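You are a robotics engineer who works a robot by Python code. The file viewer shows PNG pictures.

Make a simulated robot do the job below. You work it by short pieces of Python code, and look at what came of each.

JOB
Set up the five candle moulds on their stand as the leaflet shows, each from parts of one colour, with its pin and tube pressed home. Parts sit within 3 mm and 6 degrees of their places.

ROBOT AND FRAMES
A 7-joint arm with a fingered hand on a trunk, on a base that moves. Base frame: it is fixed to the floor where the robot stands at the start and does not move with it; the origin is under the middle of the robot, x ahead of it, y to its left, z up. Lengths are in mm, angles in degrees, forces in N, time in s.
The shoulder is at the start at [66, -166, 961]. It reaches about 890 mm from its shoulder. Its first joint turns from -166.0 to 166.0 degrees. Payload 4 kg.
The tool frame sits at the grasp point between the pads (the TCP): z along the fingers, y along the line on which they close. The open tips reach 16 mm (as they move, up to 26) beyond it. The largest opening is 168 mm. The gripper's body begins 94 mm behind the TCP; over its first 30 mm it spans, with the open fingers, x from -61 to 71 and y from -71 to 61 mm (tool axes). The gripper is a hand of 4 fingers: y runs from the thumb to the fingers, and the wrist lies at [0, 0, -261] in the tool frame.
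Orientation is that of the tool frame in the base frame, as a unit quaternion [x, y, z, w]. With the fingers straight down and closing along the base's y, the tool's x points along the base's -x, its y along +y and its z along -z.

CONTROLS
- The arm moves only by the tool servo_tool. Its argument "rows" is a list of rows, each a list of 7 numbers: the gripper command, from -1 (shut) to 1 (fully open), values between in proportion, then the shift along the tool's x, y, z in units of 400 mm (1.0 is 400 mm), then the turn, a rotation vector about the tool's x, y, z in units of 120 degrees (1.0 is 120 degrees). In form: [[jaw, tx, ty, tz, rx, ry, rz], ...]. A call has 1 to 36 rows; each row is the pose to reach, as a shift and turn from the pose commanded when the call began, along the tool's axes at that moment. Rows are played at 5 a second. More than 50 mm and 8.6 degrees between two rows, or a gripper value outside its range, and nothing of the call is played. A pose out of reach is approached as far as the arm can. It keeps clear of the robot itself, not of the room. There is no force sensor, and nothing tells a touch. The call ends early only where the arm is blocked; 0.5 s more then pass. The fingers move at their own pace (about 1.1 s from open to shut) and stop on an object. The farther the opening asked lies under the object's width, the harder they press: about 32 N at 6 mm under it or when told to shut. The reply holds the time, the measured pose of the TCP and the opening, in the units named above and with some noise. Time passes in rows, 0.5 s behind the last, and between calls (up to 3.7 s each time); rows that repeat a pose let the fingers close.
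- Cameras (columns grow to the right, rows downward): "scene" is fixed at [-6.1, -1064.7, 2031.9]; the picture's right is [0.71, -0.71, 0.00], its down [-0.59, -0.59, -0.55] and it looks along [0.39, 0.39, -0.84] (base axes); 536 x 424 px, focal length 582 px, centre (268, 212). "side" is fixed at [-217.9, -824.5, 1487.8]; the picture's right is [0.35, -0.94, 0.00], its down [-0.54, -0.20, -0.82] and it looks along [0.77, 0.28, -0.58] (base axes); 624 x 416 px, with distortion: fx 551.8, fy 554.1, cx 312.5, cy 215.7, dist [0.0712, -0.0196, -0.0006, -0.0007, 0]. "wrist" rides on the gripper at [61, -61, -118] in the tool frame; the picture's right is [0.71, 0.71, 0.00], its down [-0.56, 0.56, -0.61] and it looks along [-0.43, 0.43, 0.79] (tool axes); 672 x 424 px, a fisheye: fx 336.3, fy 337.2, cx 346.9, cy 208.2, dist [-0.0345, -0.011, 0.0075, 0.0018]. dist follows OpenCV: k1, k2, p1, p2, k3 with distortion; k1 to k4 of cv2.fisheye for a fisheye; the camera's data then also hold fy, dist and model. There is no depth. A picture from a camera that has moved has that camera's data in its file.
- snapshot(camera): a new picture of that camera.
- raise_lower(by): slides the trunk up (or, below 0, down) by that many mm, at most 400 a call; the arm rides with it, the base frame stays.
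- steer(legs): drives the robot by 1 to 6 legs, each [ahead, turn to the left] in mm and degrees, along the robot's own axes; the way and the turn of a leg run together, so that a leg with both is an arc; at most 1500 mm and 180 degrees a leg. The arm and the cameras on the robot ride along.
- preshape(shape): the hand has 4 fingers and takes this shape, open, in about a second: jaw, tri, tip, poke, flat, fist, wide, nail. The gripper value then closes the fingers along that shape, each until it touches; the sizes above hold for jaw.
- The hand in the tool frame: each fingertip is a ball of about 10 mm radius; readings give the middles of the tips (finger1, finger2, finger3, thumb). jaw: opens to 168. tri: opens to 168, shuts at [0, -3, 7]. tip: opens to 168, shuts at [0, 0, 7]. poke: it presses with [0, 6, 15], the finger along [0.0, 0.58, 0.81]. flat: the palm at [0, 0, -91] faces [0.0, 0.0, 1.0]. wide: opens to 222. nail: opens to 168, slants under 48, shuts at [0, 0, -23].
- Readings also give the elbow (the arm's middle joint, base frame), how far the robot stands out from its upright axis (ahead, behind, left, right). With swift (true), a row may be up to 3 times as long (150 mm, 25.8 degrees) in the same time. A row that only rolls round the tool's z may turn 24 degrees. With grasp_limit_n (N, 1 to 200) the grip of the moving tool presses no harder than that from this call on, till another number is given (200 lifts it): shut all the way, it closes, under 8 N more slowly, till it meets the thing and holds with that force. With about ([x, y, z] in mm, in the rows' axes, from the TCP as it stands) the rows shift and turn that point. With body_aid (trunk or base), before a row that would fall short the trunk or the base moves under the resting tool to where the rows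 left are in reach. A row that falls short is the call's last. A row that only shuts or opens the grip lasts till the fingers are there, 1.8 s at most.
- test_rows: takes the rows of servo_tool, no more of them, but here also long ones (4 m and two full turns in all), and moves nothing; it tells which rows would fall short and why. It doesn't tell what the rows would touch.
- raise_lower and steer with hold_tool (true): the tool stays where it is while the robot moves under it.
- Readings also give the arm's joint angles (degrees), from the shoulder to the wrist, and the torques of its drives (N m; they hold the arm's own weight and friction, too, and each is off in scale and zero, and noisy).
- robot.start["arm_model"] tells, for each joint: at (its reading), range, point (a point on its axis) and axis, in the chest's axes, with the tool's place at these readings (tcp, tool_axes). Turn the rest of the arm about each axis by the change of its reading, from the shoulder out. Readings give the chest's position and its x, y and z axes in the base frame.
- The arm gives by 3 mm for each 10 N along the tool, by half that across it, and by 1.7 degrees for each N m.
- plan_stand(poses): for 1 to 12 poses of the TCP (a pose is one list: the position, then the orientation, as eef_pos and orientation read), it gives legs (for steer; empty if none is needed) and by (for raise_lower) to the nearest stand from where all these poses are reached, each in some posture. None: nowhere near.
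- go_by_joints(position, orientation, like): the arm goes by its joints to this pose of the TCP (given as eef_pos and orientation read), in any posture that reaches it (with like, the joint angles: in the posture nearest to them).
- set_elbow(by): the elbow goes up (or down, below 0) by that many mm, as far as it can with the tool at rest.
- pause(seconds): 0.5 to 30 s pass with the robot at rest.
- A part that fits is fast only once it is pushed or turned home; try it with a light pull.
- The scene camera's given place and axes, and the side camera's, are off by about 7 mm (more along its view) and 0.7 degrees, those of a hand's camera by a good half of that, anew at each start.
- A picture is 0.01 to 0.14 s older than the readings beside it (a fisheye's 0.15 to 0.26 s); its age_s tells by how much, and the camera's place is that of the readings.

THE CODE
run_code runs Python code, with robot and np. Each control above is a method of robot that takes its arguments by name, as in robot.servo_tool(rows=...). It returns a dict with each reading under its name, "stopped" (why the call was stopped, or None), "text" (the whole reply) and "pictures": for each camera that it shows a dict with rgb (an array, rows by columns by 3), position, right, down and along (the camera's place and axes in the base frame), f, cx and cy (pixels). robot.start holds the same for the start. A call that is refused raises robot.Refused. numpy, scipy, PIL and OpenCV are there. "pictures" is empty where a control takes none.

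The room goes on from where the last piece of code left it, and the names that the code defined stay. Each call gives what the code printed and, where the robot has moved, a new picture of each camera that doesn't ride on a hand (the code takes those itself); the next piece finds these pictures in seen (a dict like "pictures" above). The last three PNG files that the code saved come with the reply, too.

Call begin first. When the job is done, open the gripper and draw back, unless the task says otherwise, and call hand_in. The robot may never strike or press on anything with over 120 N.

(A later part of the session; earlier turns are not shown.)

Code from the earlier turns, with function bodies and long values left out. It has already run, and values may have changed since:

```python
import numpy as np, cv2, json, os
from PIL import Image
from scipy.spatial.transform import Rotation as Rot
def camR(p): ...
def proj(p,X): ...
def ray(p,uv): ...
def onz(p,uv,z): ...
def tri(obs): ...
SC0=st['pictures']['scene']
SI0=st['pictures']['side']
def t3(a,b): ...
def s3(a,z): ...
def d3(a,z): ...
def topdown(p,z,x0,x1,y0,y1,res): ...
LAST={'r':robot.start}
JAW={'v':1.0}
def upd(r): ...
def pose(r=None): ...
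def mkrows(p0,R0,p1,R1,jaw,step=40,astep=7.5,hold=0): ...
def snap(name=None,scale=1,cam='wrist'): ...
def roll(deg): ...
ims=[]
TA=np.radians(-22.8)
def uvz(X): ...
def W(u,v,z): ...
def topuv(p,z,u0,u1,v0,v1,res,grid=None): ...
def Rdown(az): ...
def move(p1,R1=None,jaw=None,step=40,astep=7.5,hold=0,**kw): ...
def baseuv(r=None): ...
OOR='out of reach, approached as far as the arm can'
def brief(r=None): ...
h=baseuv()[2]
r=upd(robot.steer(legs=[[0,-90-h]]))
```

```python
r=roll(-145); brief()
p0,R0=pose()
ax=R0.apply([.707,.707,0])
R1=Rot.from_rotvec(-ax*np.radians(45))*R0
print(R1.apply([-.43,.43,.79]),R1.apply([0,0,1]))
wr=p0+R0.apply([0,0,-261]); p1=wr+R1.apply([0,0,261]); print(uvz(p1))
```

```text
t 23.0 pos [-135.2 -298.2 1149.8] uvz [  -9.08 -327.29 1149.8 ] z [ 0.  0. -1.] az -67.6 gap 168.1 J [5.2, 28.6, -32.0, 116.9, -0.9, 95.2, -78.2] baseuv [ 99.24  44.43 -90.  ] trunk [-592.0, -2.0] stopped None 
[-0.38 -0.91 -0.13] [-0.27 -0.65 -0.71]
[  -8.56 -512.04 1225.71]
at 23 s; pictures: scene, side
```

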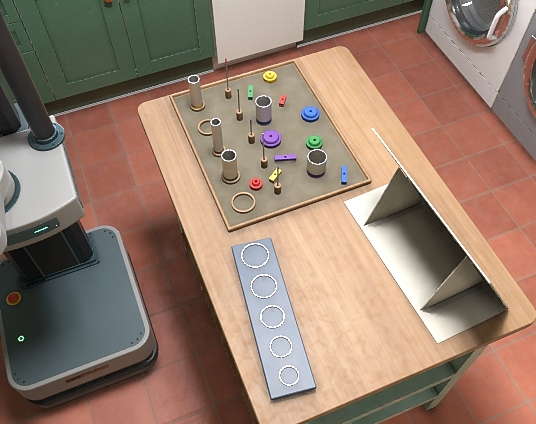

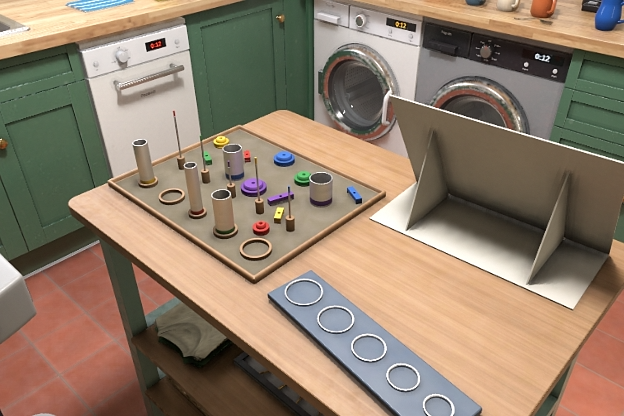

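```python
r=move(p1,R1); brief(); pa=snap()
R2=Rot.from_euler('z',35,degrees=True)*R1
r=move(wr+R2.apply([0,0,261]),R2); brief(); pb=snap()
Image.fromarray(np.vstack([pa['rgb'][::-1,::-1],pb['rgb'][::-1,::-1]])).resize((1008,1272),Image.LANCZOS).save('a.png')
print(proj(pa,[SI0['position'],SC0['position']]))
```

```text
t 25.8 pos [-205.2 -467.5 1226.1] uvz [  -8.   -510.49 1226.1 ] z [-0.27 -0.65 -0.71] az -58.2 gap 168.1 J [50.8, -58.7, -25.0, 112.2, 8.2, 48.1, -45.4] baseuv [ 99.33  44.47 -90.  ] trunk [-592.0, -2.0] stopped None 
t 27.4 pos [ -99.2 -477.3 1225.4] uvz [  93.51 -478.45 1225.4 ] z [ 0.15 -0.69 -0.71] az -23.0 gap 168.1 J [63.7, -61.3, -15.4, 104.8, -38.0, 45.4, -44.4] baseuv [ 99.33  44.47 -90.  ] trunk [-592.0, -2.0] stopped None 
[[429.55 401.11]
 [499.89 521.7 ]]
at 27 s; pictures: scene, side, a.png
```

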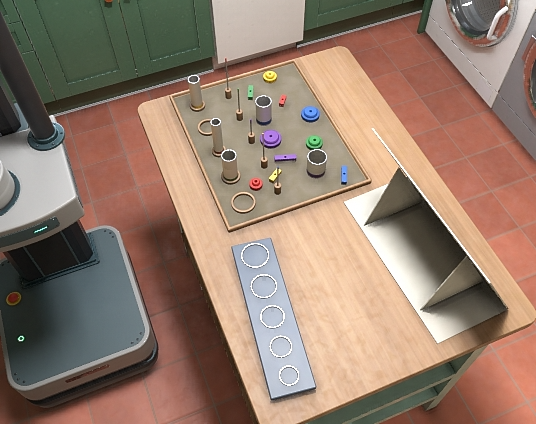

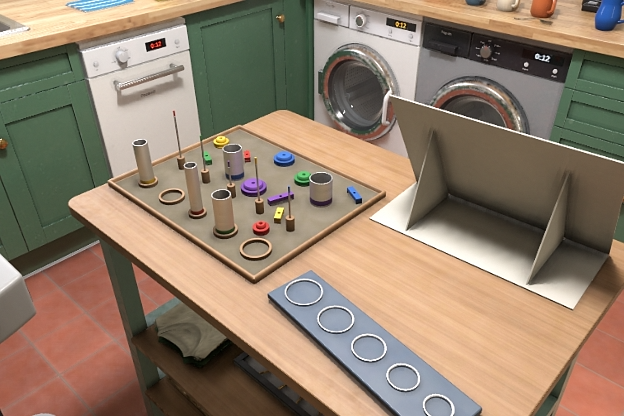

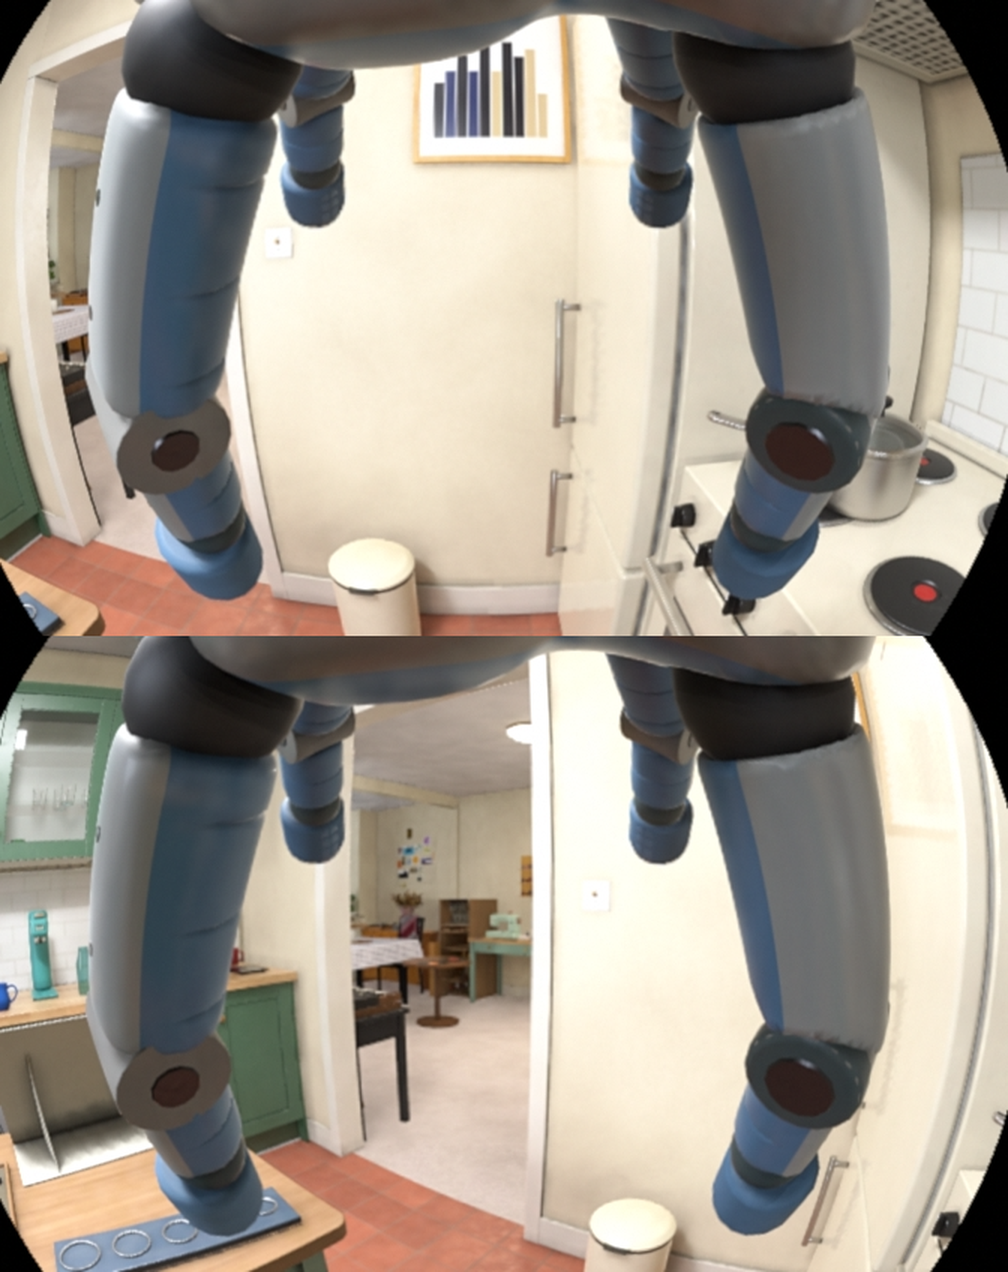

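```python
r=move(W(40,-335,1170),Rdown(-67.6)); brief(); print(r['stands out'])
b=baseuv()
r=upd(robot.steer(legs=[[b[1]+720,0]])); brief()
r=upd(robot.steer(legs=[[320*np.pi/4,45]])); brief()
p=snap('a.png',1.5)
```

```text
t 29.5 pos [ -91.9 -324.8 1170.6] uvz [  41.15 -335.03 1170.6 ] z [ 0.  0. -1.] az -67.5 gap 168.1 J [62.9, -82.8, -13.0, 98.3, -0.4, 94.8, -25.1] baseuv [ 99.33  44.47 -90.  ] trunk [-592.0, -2.0] stopped None 
[460.0, 255.0, 267.0, 267.0]
t 33.6 pos [ -385.5 -1039.2  1170.3] uvz [   47.33 -1107.39  1170.3 ] z [-0.  0. -1.] az -66.8 gap 168.1 J [62.8, -82.5, -12.9, 98.2, -1.0, 94.8, -24.8] baseuv [ 104.98 -731.26  -89.9 ] trunk [-592.0, -2.0] stopped None 
t 36.3 pos [  -98.6 -1327.6  1169.6] uvz [  423.57 -1262.07  1169.6 ] z [-0. -0. -1.] az -22.4 gap 168.1 J [62.8, -82.5, -12.9, 98.3, -1.1, 94.7, -24.6] baseuv [ 197.43 -951.98  -44.8 ] trunk [-592.0, -2.0] stopped None
at 36 s; pictures: scene, side, a.png
```

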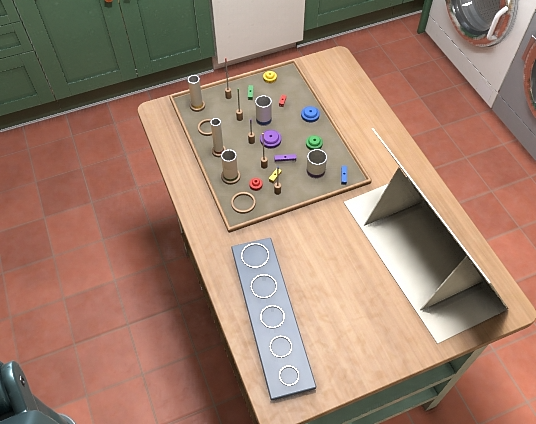

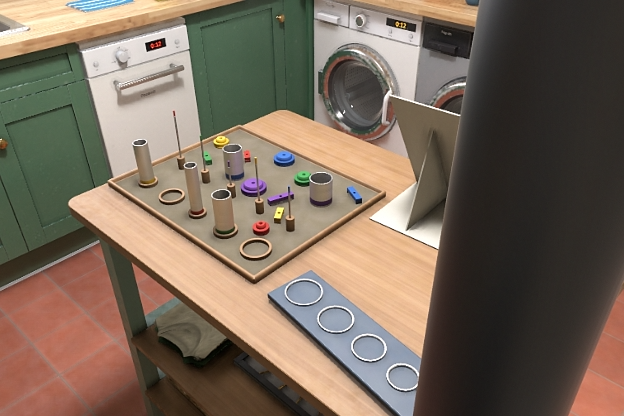

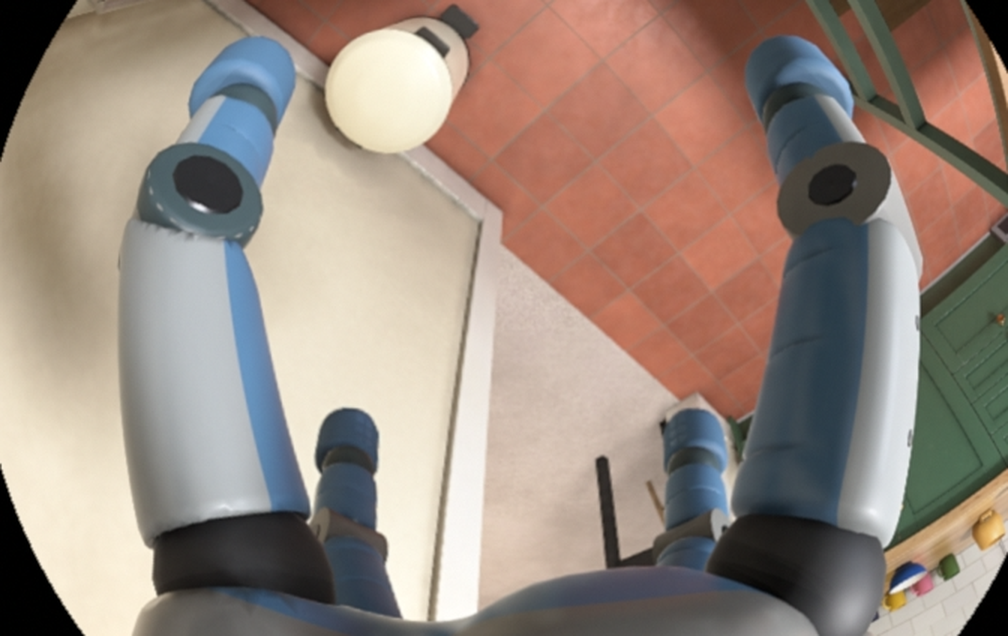

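```python
ped=uvz(onz(p,(462/1.5,12/1.5),20)); print('pedal',ped, 'wall',uvz(onz(p,(450/1.5,168/1.5),0)))
if ped[1]<-1370:
    r=upd(robot.steer(legs=[[320*np.pi/4,45]])); brief()
    b=baseuv()
    r=upd(robot.steer(legs=[[1000-b[0],0]])); brief()
    p=snap('a.png',1.5)
```

```text
pedal [  310.35 -1351.9     20.  ] wall [  581.96 -1692.21     0.  ]
at 36 s; pictures: none, as the robot has not moved
```

```python
Image.fromarray(topuv(p,0,0,1500,-1800,-500,1.5,100)).save('a.png')
print(uvz(onz(p,(863/1.5,100/1.5),0)))
print(tri([(p,(460/1.5,20/1.5)),(ims[1],(351,692-424))]), uvz(tri([(p,(460/1.5,20/1.5)),(ims[1],(351,692-424))])[0]))
```

```text
[1220.98 -601.88    0.  ]
(array([ -234.15, -1384.51,    45.13]), [[-0.3, -0.3], [0.3, -0.0]]) [  320.67 -1367.06    45.13]
at 36 s; pictures: a.png
```

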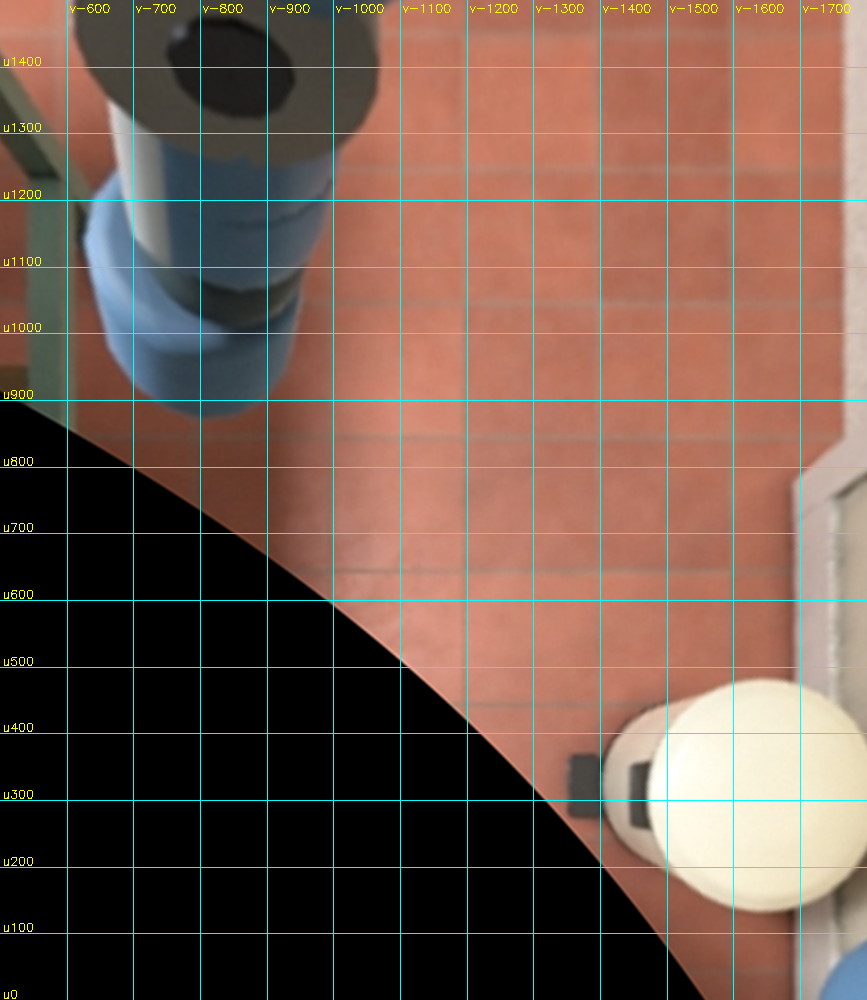

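```python
r=upd(robot.steer(legs=[[170*np.radians(41),41]])); brief()
if not r['stopped']:
    r=upd(robot.steer(legs=[[730,0]])); brief()
p=snap('a.png',1.5)
```

```text
t 38.6 pos [  203.6 -1267.   1168.4] uvz [  678.67 -1089.1   1168.4 ] z [-0. -0. -1.] az 18.4 gap 168.1 J [62.8, -82.4, -13.0, 98.5, -1.0, 94.6, -24.7] baseuv [  307.02 -1000.82    -4.3 ] trunk [-592.0, -2.0] stopped None 
t 42.8 pos [  858.1 -1603.9  1168. ] uvz [ 1412.59 -1146.05  1168.  ] z [ 0.  0. -1.] az 18.1 gap 168.1 J [62.8, -82.4, -13.0, 98.5, -1.2, 94.5, -24.7] baseuv [ 1038.08 -1055.61    -4.5 ] trunk [-592.0, -2.0] stopped None
at 43 s; pictures: scene, side, a.png
```

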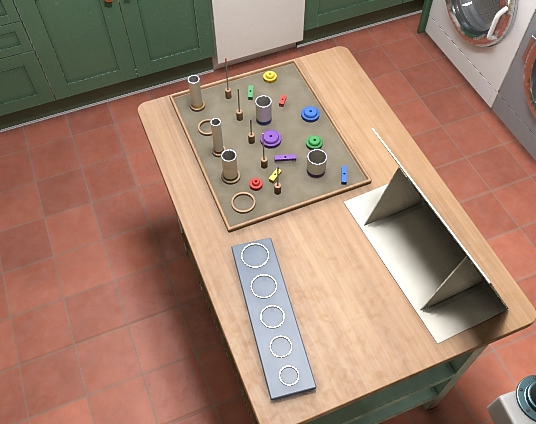

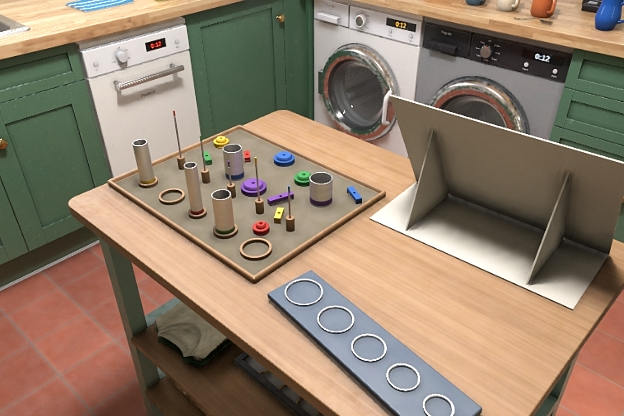

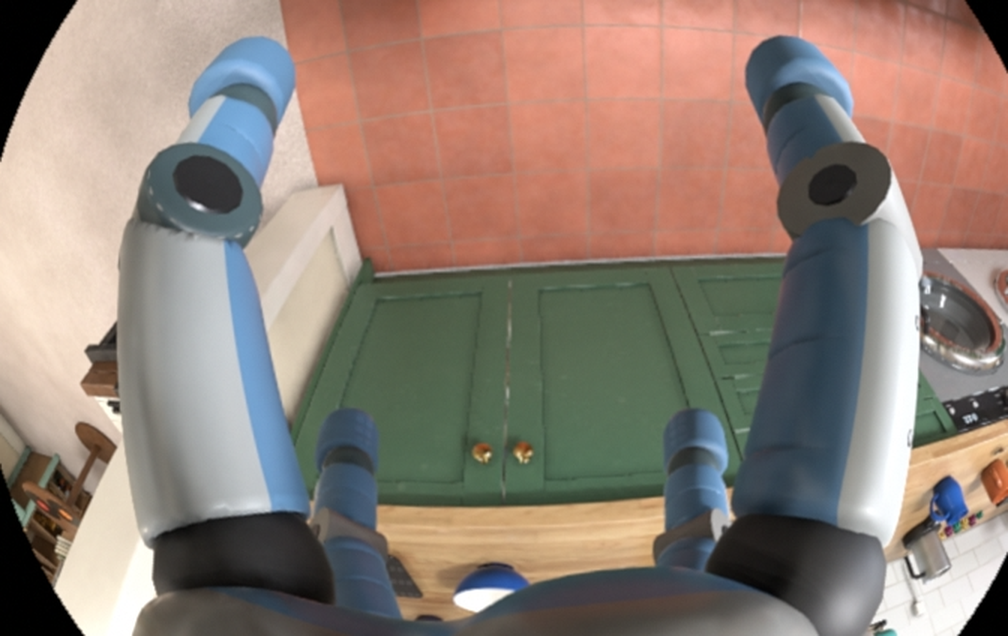

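```python
r=move(W(1420,-780,1168),Rdown(110)); brief()
r=move(W(1290,-500,1100),Rdown(200)); brief()
p=snap()
Image.fromarray(p['rgb'][::-1,::-1]).resize((1680,1060),Image.LANCZOS).save('a.png')
```

```text
t 46.7 pos [ 1006.1 -1268.6  1170.5] uvz [1419.09 -779.6  1170.5 ] z [-0. -0. -1.] az 110.0 gap 168.1 J [17.3, -85.9, 15.3, 65.9, 0.2, 98.9, -68.9] baseuv [ 1037.85 -1055.6     -4.4 ] trunk [-592.0, -2.0] stopped None 
t 49.9 pos [ 994.3 -962.1 1099.9] uvz [1289.44 -501.62 1099.9 ] z [ 0. -0. -1.] az -160.2 gap 168.1 J [-33.6, -55.1, 43.7, 35.2, -0.3, 101.1, -138.0] baseuv [ 1037.85 -1055.6     -4.4 ] trunk [-592.0, -2.0] stopped None
at 50 s; pictures: scene, side, a.png
```

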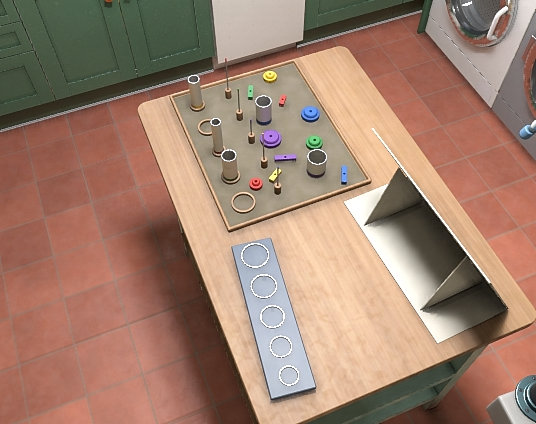

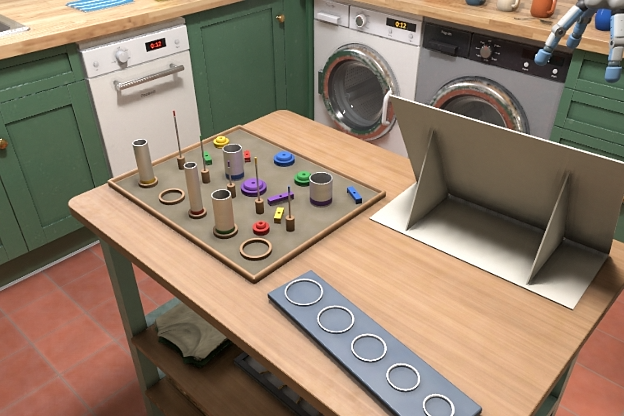

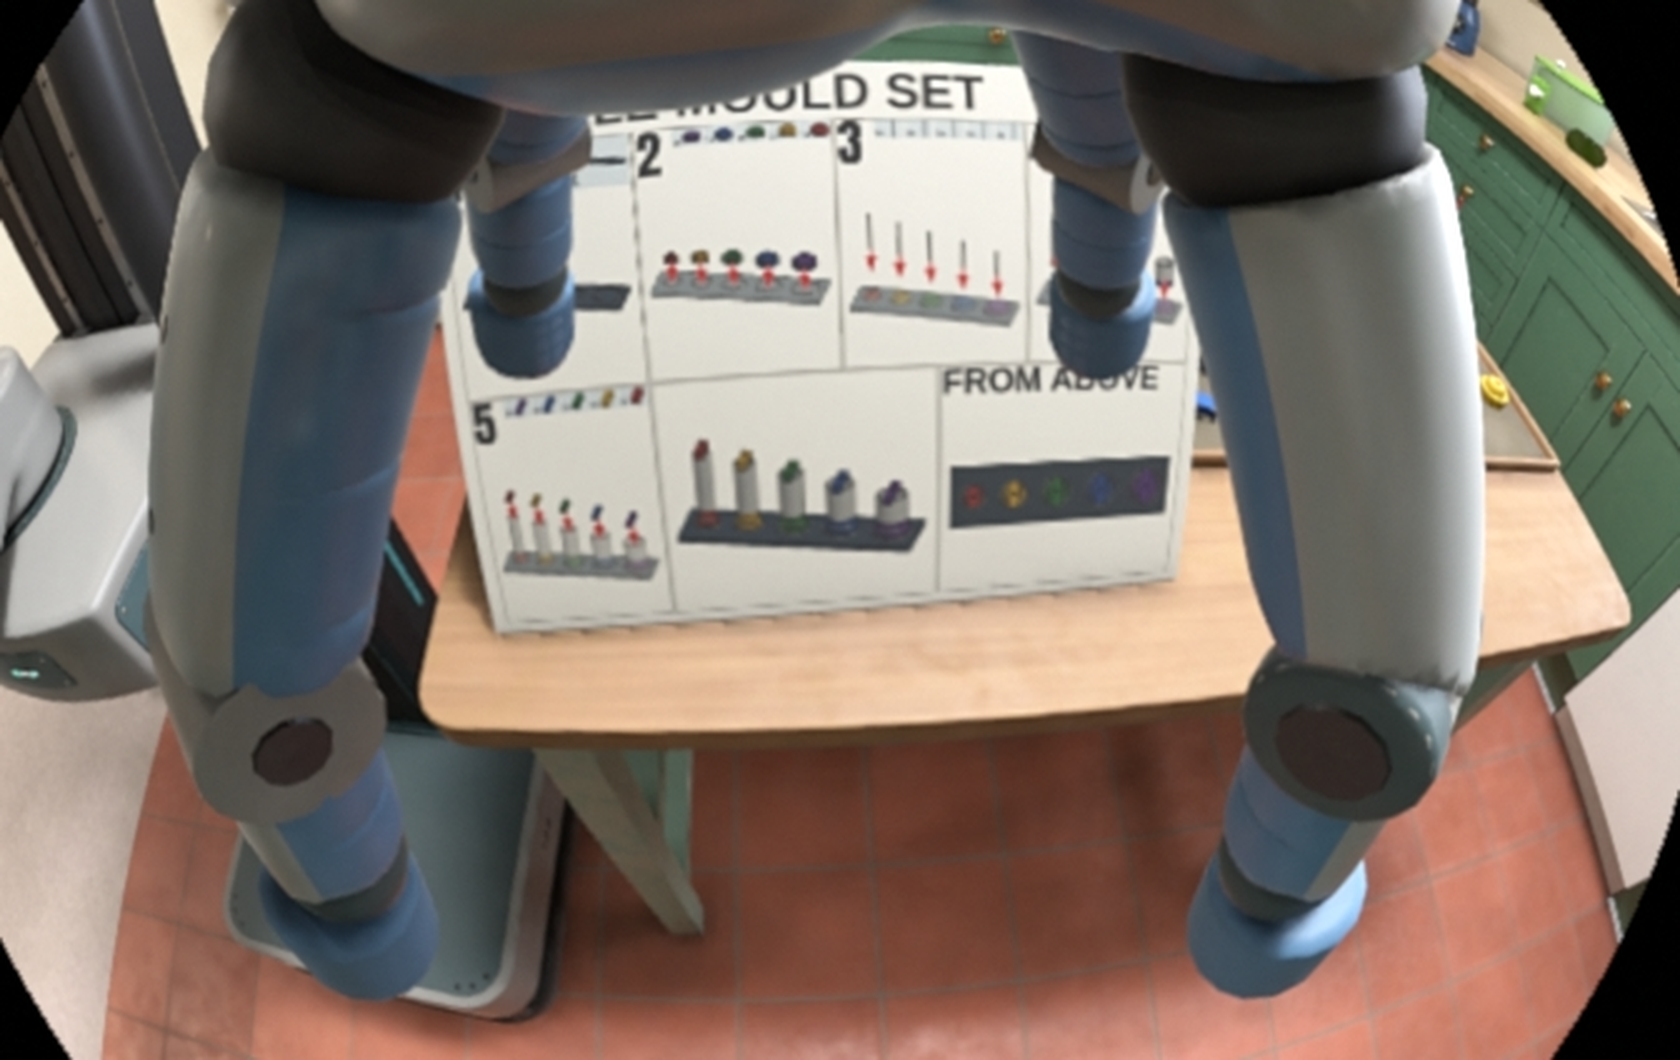

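```python
CAMT=np.array([61,-61,-118.])
nB=np.array([.865,.047,.5]); nB/=np.linalg.norm(nB); nBw=W(*nB)
eR=np.array([-.054,1,0]); eR/=np.linalg.norm(eR); eRw=W(*eR); eUw=np.cross(nBw,eRw)
OB=W(1112,-688,805)
def rectB(p,res=0.3,a0=-20,a1=440,b0=-20,b1=320):
    a=np.arange(a0,a1,res); b=np.arange(b1,b0,-res); B,A=np.meshgrid(b,a,indexing='ij')
    P=OB+A.ravel()[:,None]*eRw+B.ravel()[:,None]*eUw
    uv=proj(p,P).reshape(A.shape+(2,)).astype(np.float32)
    return cv2.remap(p['rgb'],uv[...,0],uv[...,1],cv2.INTER_LANCZOS4)
def lookpose(a,b,d,alpha=45,yaw=0):
    P=OB+a*eRw+b*eUw; C=P+d*nBw
    R=Rdown(180-22.8+3+45+yaw); ax=R.apply([.707,.707,0]); R=Rot.from_rotvec(-ax*np.radians(alpha))*R
    t=C-R.apply(CAMT)
    tips=t+R.apply([[94,0,7],[0,94,7],[-94,0,7],[0,-94,7]])
    print('clear',(tips-OB)@nBw-10,'z',tips[:,2])
    return t,R
print(eUw)
t,R=lookpose(110,200,260,35,-10); r=move(t,R); brief(); L1=snap()
Image.fromarray(rectB(L1)).save('a.png')
t,R=lookpose(120,70,220,45,-10); r=move(t,R); brief(); L2=snap()
Image.fromarray(rectB(L2)).save('b.png')
```

```text
[-0.47  0.17  0.87]
clear [119.46  64.72  84.93 139.67] z [1017.14 1093.38 1093.38 1017.14]
t 51.5 pos [ 860.5 -942.8 1072.5] uvz [1158.61 -535.68 1072.5 ] z [-0.32  0.19 -0.93] az -161.5 gap 168.1 J [-16.1, -86.7, 63.0, 6.2, 56.5, 115.1, -173.6] baseuv [ 1037.85 -1055.6     -4.4 ] trunk [-592.0, -2.0] stopped None row 5 (row 5: joint 6, 7 at its end (1 is at the shoulder); short by 33.0 mm and 8.0 degrees)
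clear [75.44 42.27 62.48 95.66] z [901.2  995.19 995.19 901.2 ]
t 52.2 pos [ 853.5 -942.1 1063.5] uvz [1151.89 -537.74 1063.5 ] z [-0.32  0.2  -0.93] az -161.9 gap 168.1 J [-14.6, -88.8, 65.5, 3.5, 57.6, 115.1, -173.6] baseuv [ 1037.85 -1055.6     -4.4 ] trunk [-592.0, -2.0] stopped None row 1 (row 1: joint 4, 6, 7 at its end (1 is at the shoulder); short by 21.0 mm and 5.0 degrees)
at 52 s; pictures: scene, side, a.png, b.png
```

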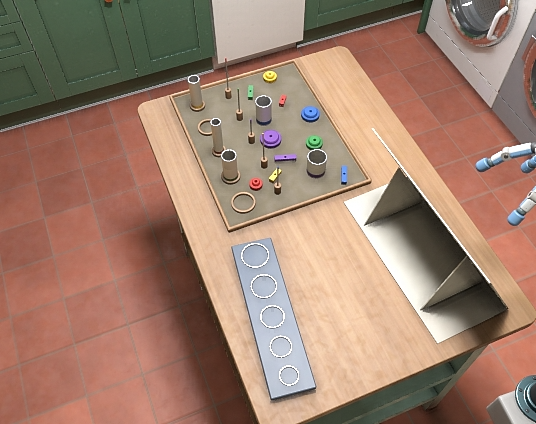

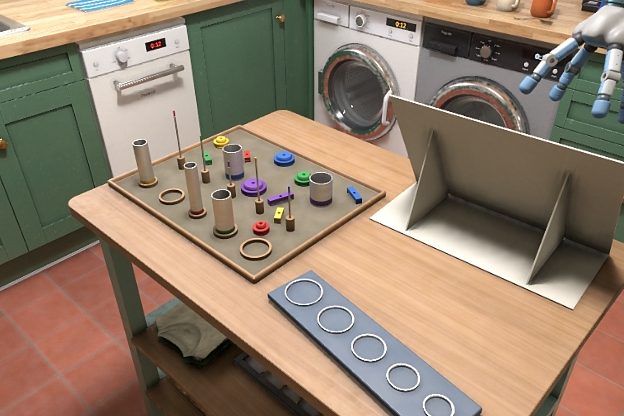

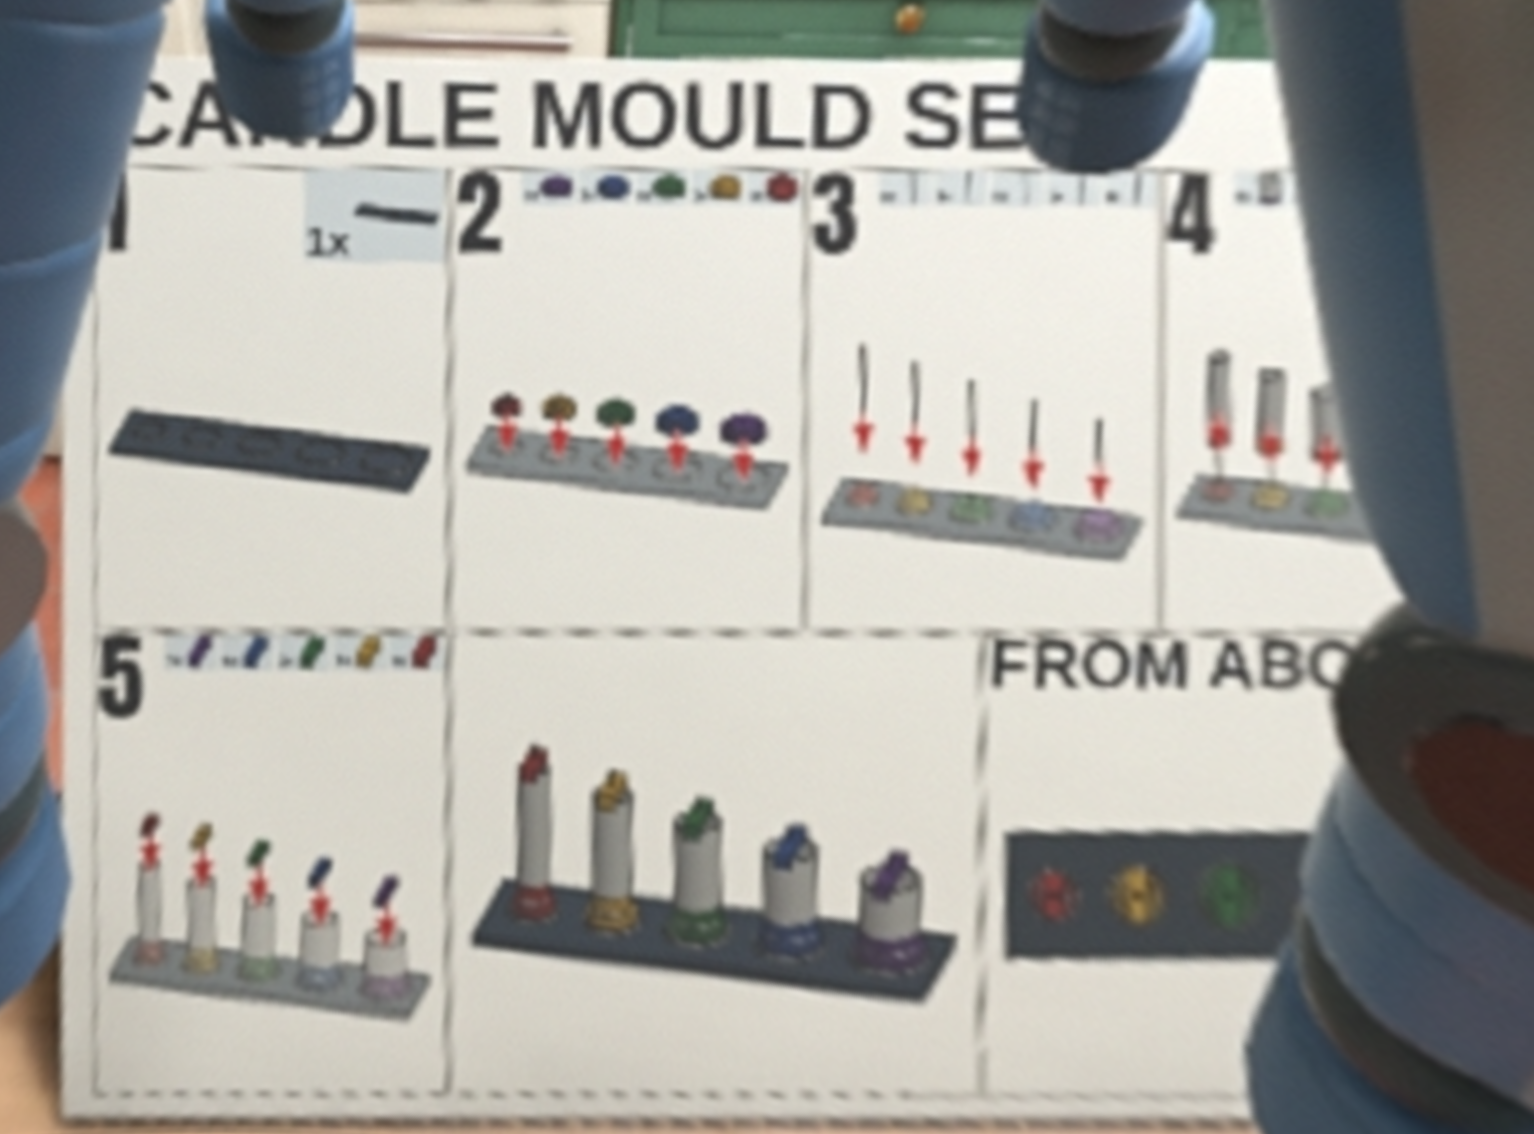

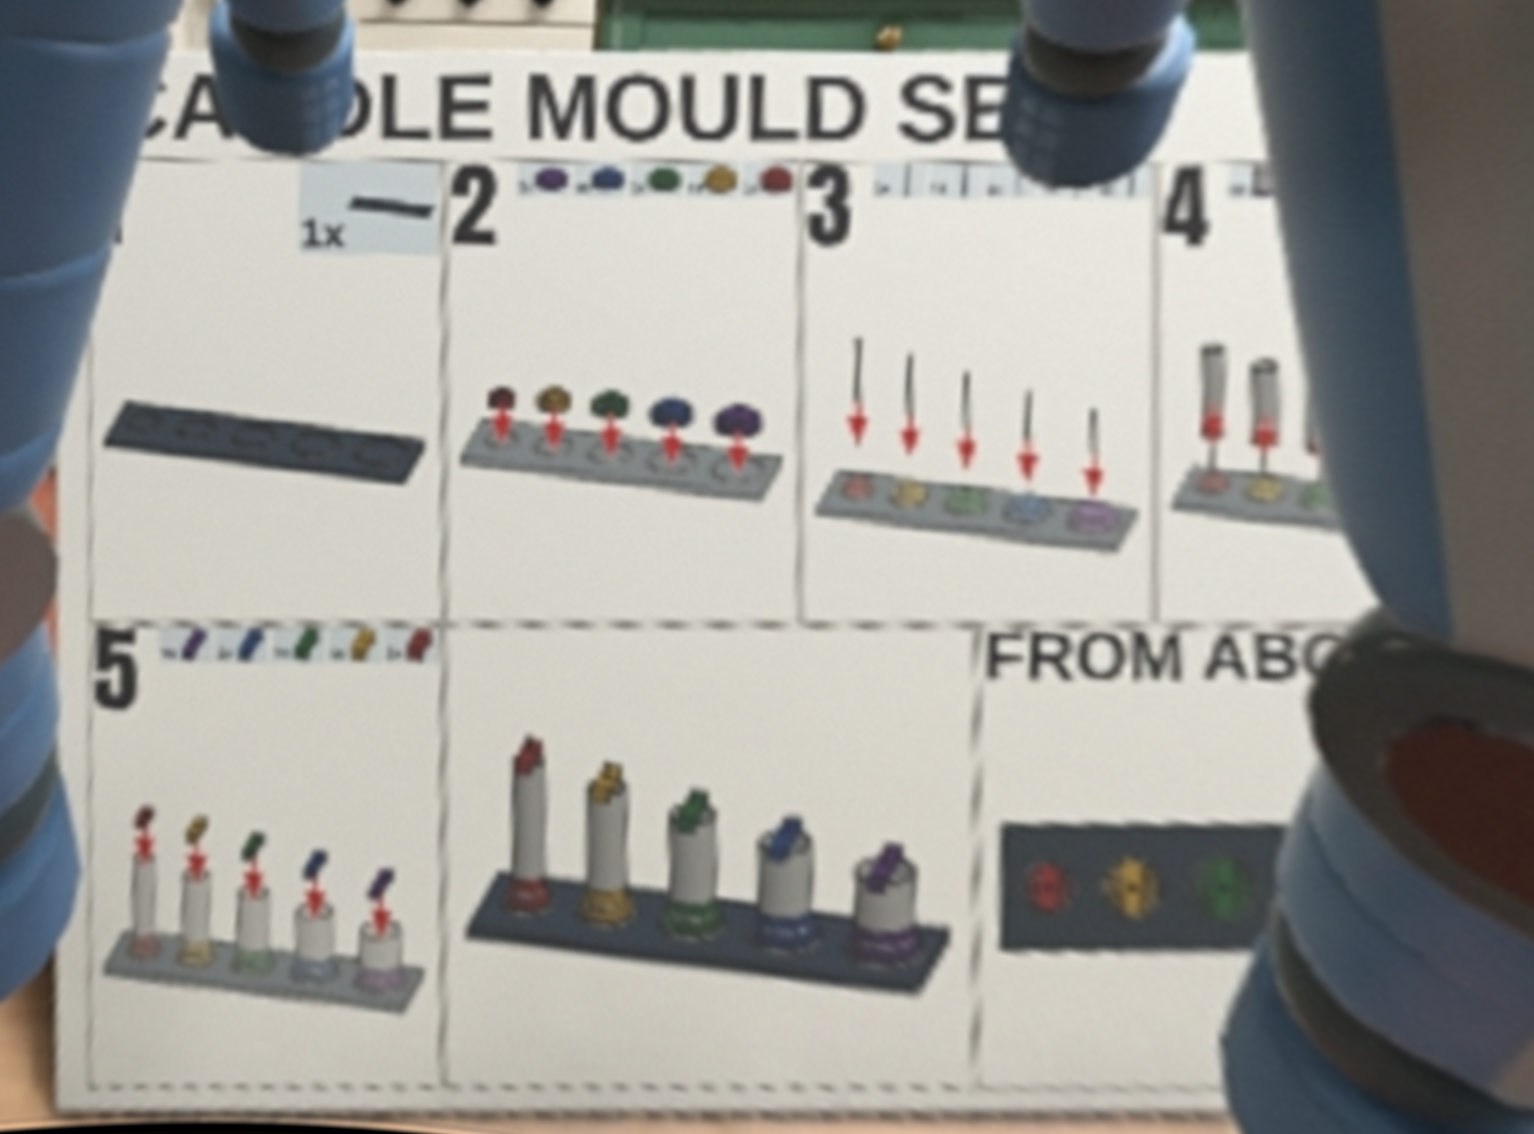

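```python
r=move(W(1260,-600,1130),Rdown(190)); brief()
r=move(W(1400,-850,1150),Rdown(110)); brief(); print(r['stands out'])
r=upd(robot.steer(legs=[[480,0],[0,94.4],[330,0]])); brief()
```

```text
t 54.1 pos [  930.6 -1041.8  1130.7] uvz [1261.6  -599.78 1130.7 ] z [ 0.  0. -1.] az -170.3 gap 168.1 J [-14.4, -80.0, 27.0, 57.0, 0.5, 95.8, -123.1] baseuv [ 1037.85 -1055.6     -4.4 ] trunk [-592.0, -2.0] stopped None 
t 56.9 pos [  962.8 -1324.4  1151.6] uvz [1400.8  -847.82 1151.6 ] z [ 0.  0. -1.] az 110.3 gap 168.1 J [21.0, -86.6, 0.3, 88.0, -2.3, 91.6, -69.7] baseuv [ 1037.85 -1055.6     -4.4 ] trunk [-592.0, -2.0] stopped None 
[430.0, 262.0, 320.0, 267.0]
t 65.6 pos [1014.7 -885.4 1149.8] uvz [1278.52 -423.01 1149.8 ] z [ 0.  0. -1.] az -155.1 gap 168.1 J [21.2, -86.7, 0.3, 88.3, -2.8, 91.2, -69.3] baseuv [1519.42 -762.8    90.2 ] trunk [-589.0, 1.0] stopped None
at 66 s; pictures: scene, side
```

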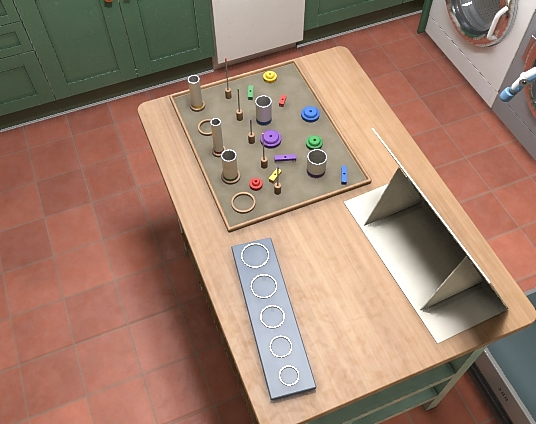

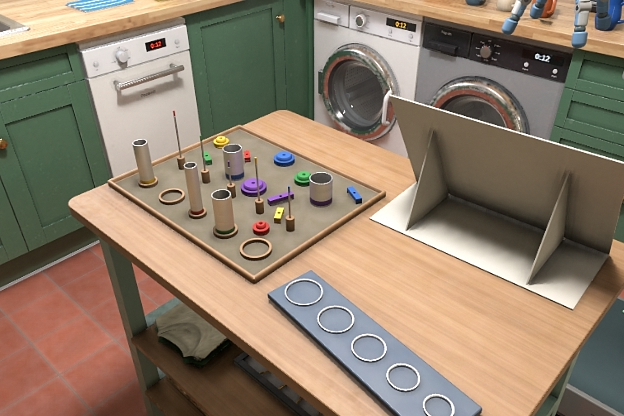

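```python
t,R=lookpose(330,200,260,35,0); r=move(t,R); brief(); L3=snap()
Image.fromarray(rectB(L3)).save('a.png')
t,R=lookpose(330,80,215,45,0); r=move(t,R,step=25); brief(); L4=snap()
Image.fromarray(rectB(L4,0.2,130,440,-20,200)).save('b.png')
```

```text
clear [128.34  72.13  72.35 128.56] z [1017.14 1093.38 1093.38 1017.14]
t 68.5 pos [ 856.9 -750.9 1062.3] uvz [1080.93 -360.16 1062.3 ] z [-0.54  0.19 -0.82] az -149.2 gap 168.1 J [11.8, -65.0, 14.3, 98.4, -26.9, 35.7, -62.5] baseuv [1519.41 -763.03   90.2 ] trunk [-589.0, 1.0] stopped None 
clear [79.12 44.69 44.91 79.34] z [ 907.36 1001.35 1001.35  907.36]
t 70.0 pos [ 872.4 -753.2  960.2] uvz [1096.11 -356.28  960.2 ] z [-0.66  0.24 -0.71] az -145.0 gap 168.1 J [20.1, -69.1, 25.1, 113.3, -29.2, 5.2, -76.6] baseuv [1519.41 -763.03   90.2 ] trunk [-589.0, 1.0] stopped None
at 70 s; pictures: scene, side, a.png, b.png
```

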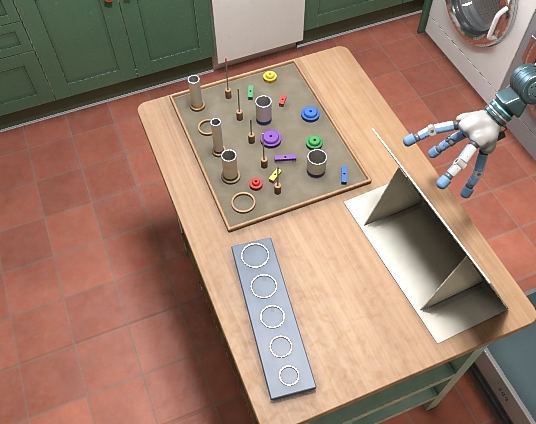

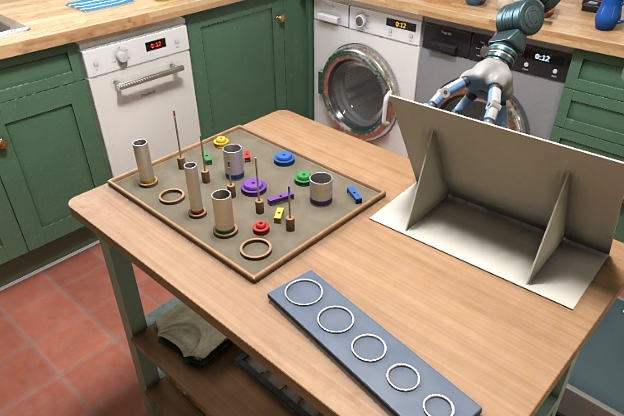

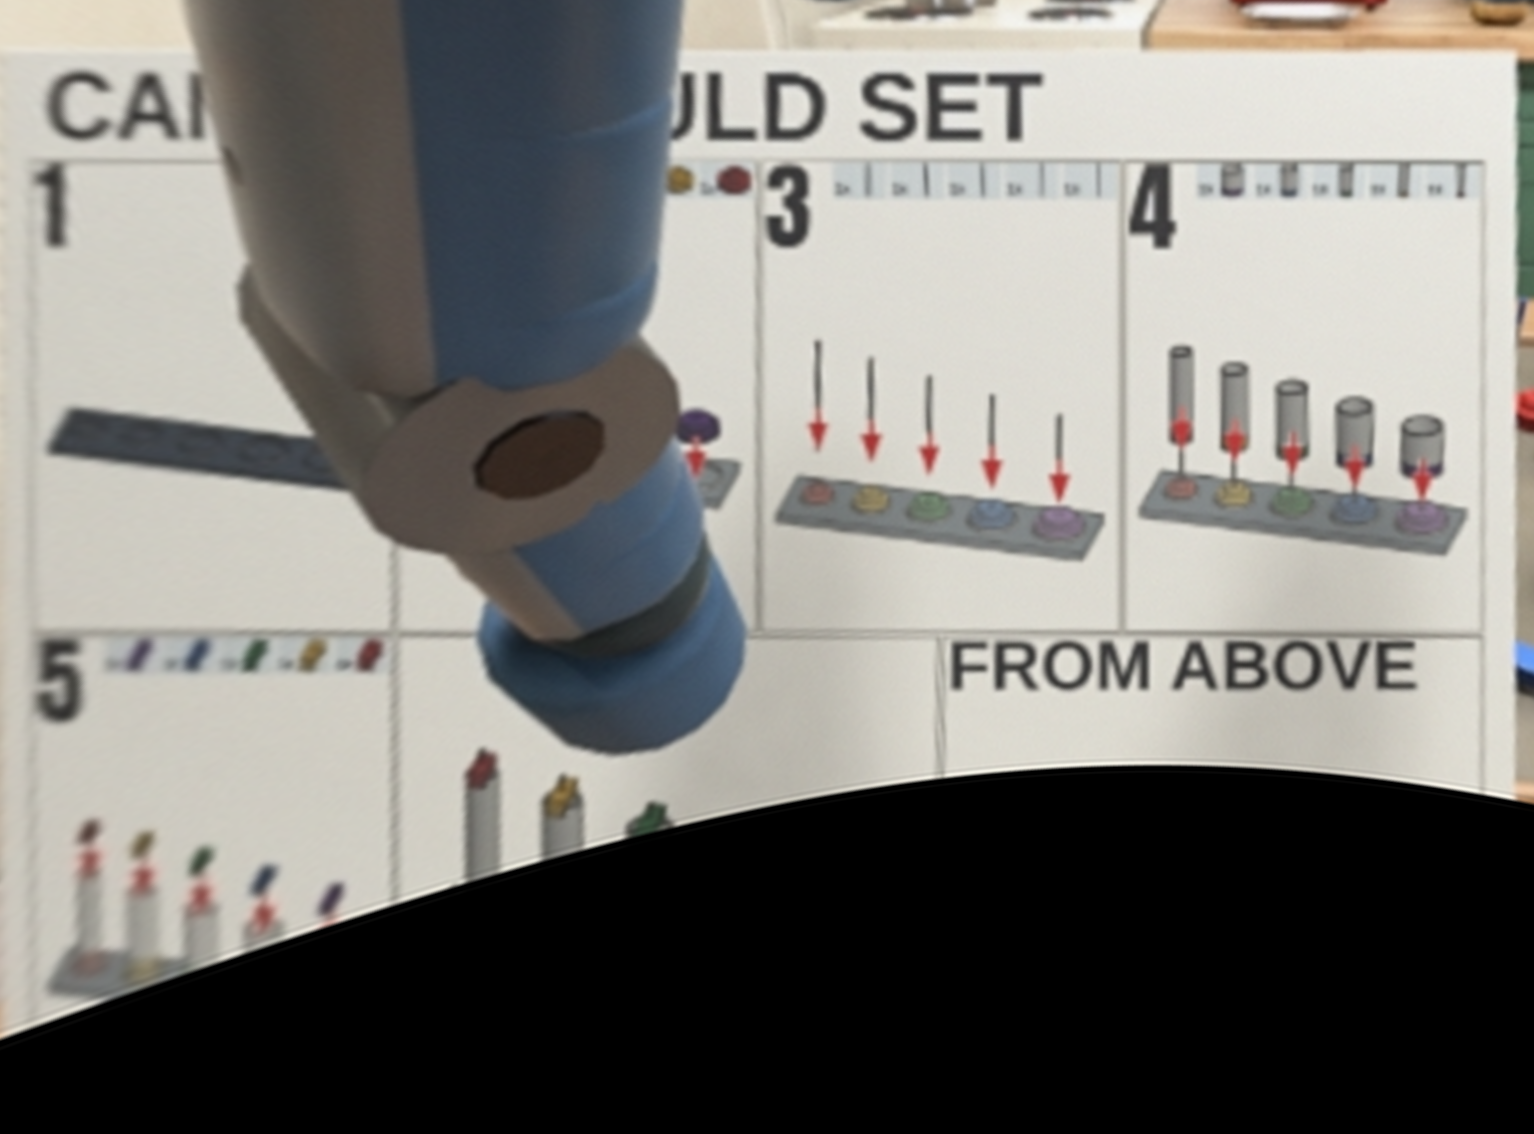

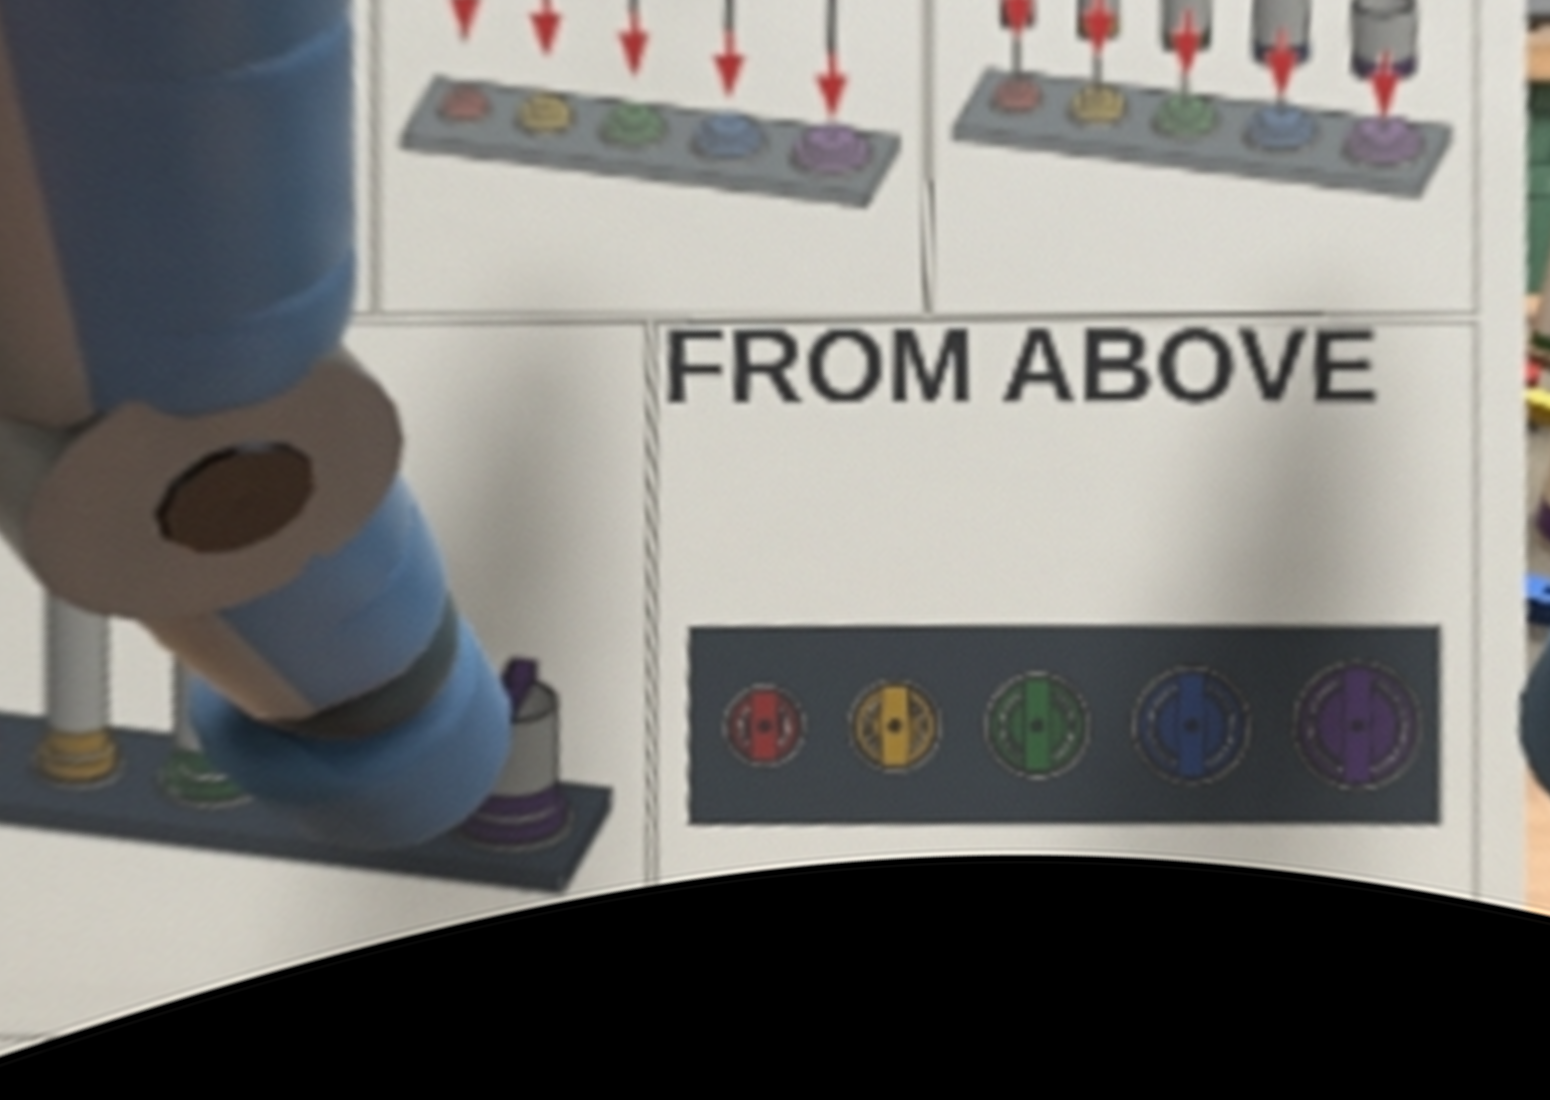

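```python
t,R=lookpose(185,60,210,42,0); r=move(t,R,step=25); brief(); L5=snap()
Image.fromarray(rectB(L5,0.2,-20,300,-10,170)).save('b.png')
```

```text
clear [74.95 33.84 34.06 75.17] z [882.29 971.23 971.23 882.29]
t 71.8 pos [ 828.7 -893.8  929.9] uvz [1110.31 -502.83  929.9 ] z [-0.64  0.23 -0.74] az -146.0 gap 168.1 J [14.7, -90.0, 14.4, 135.0, -12.1, -10.3, -60.5] baseuv [1519.41 -763.03   90.2 ] trunk [-589.0, 1.0] stopped None
at 72 s; pictures: scene, side, b.png
```

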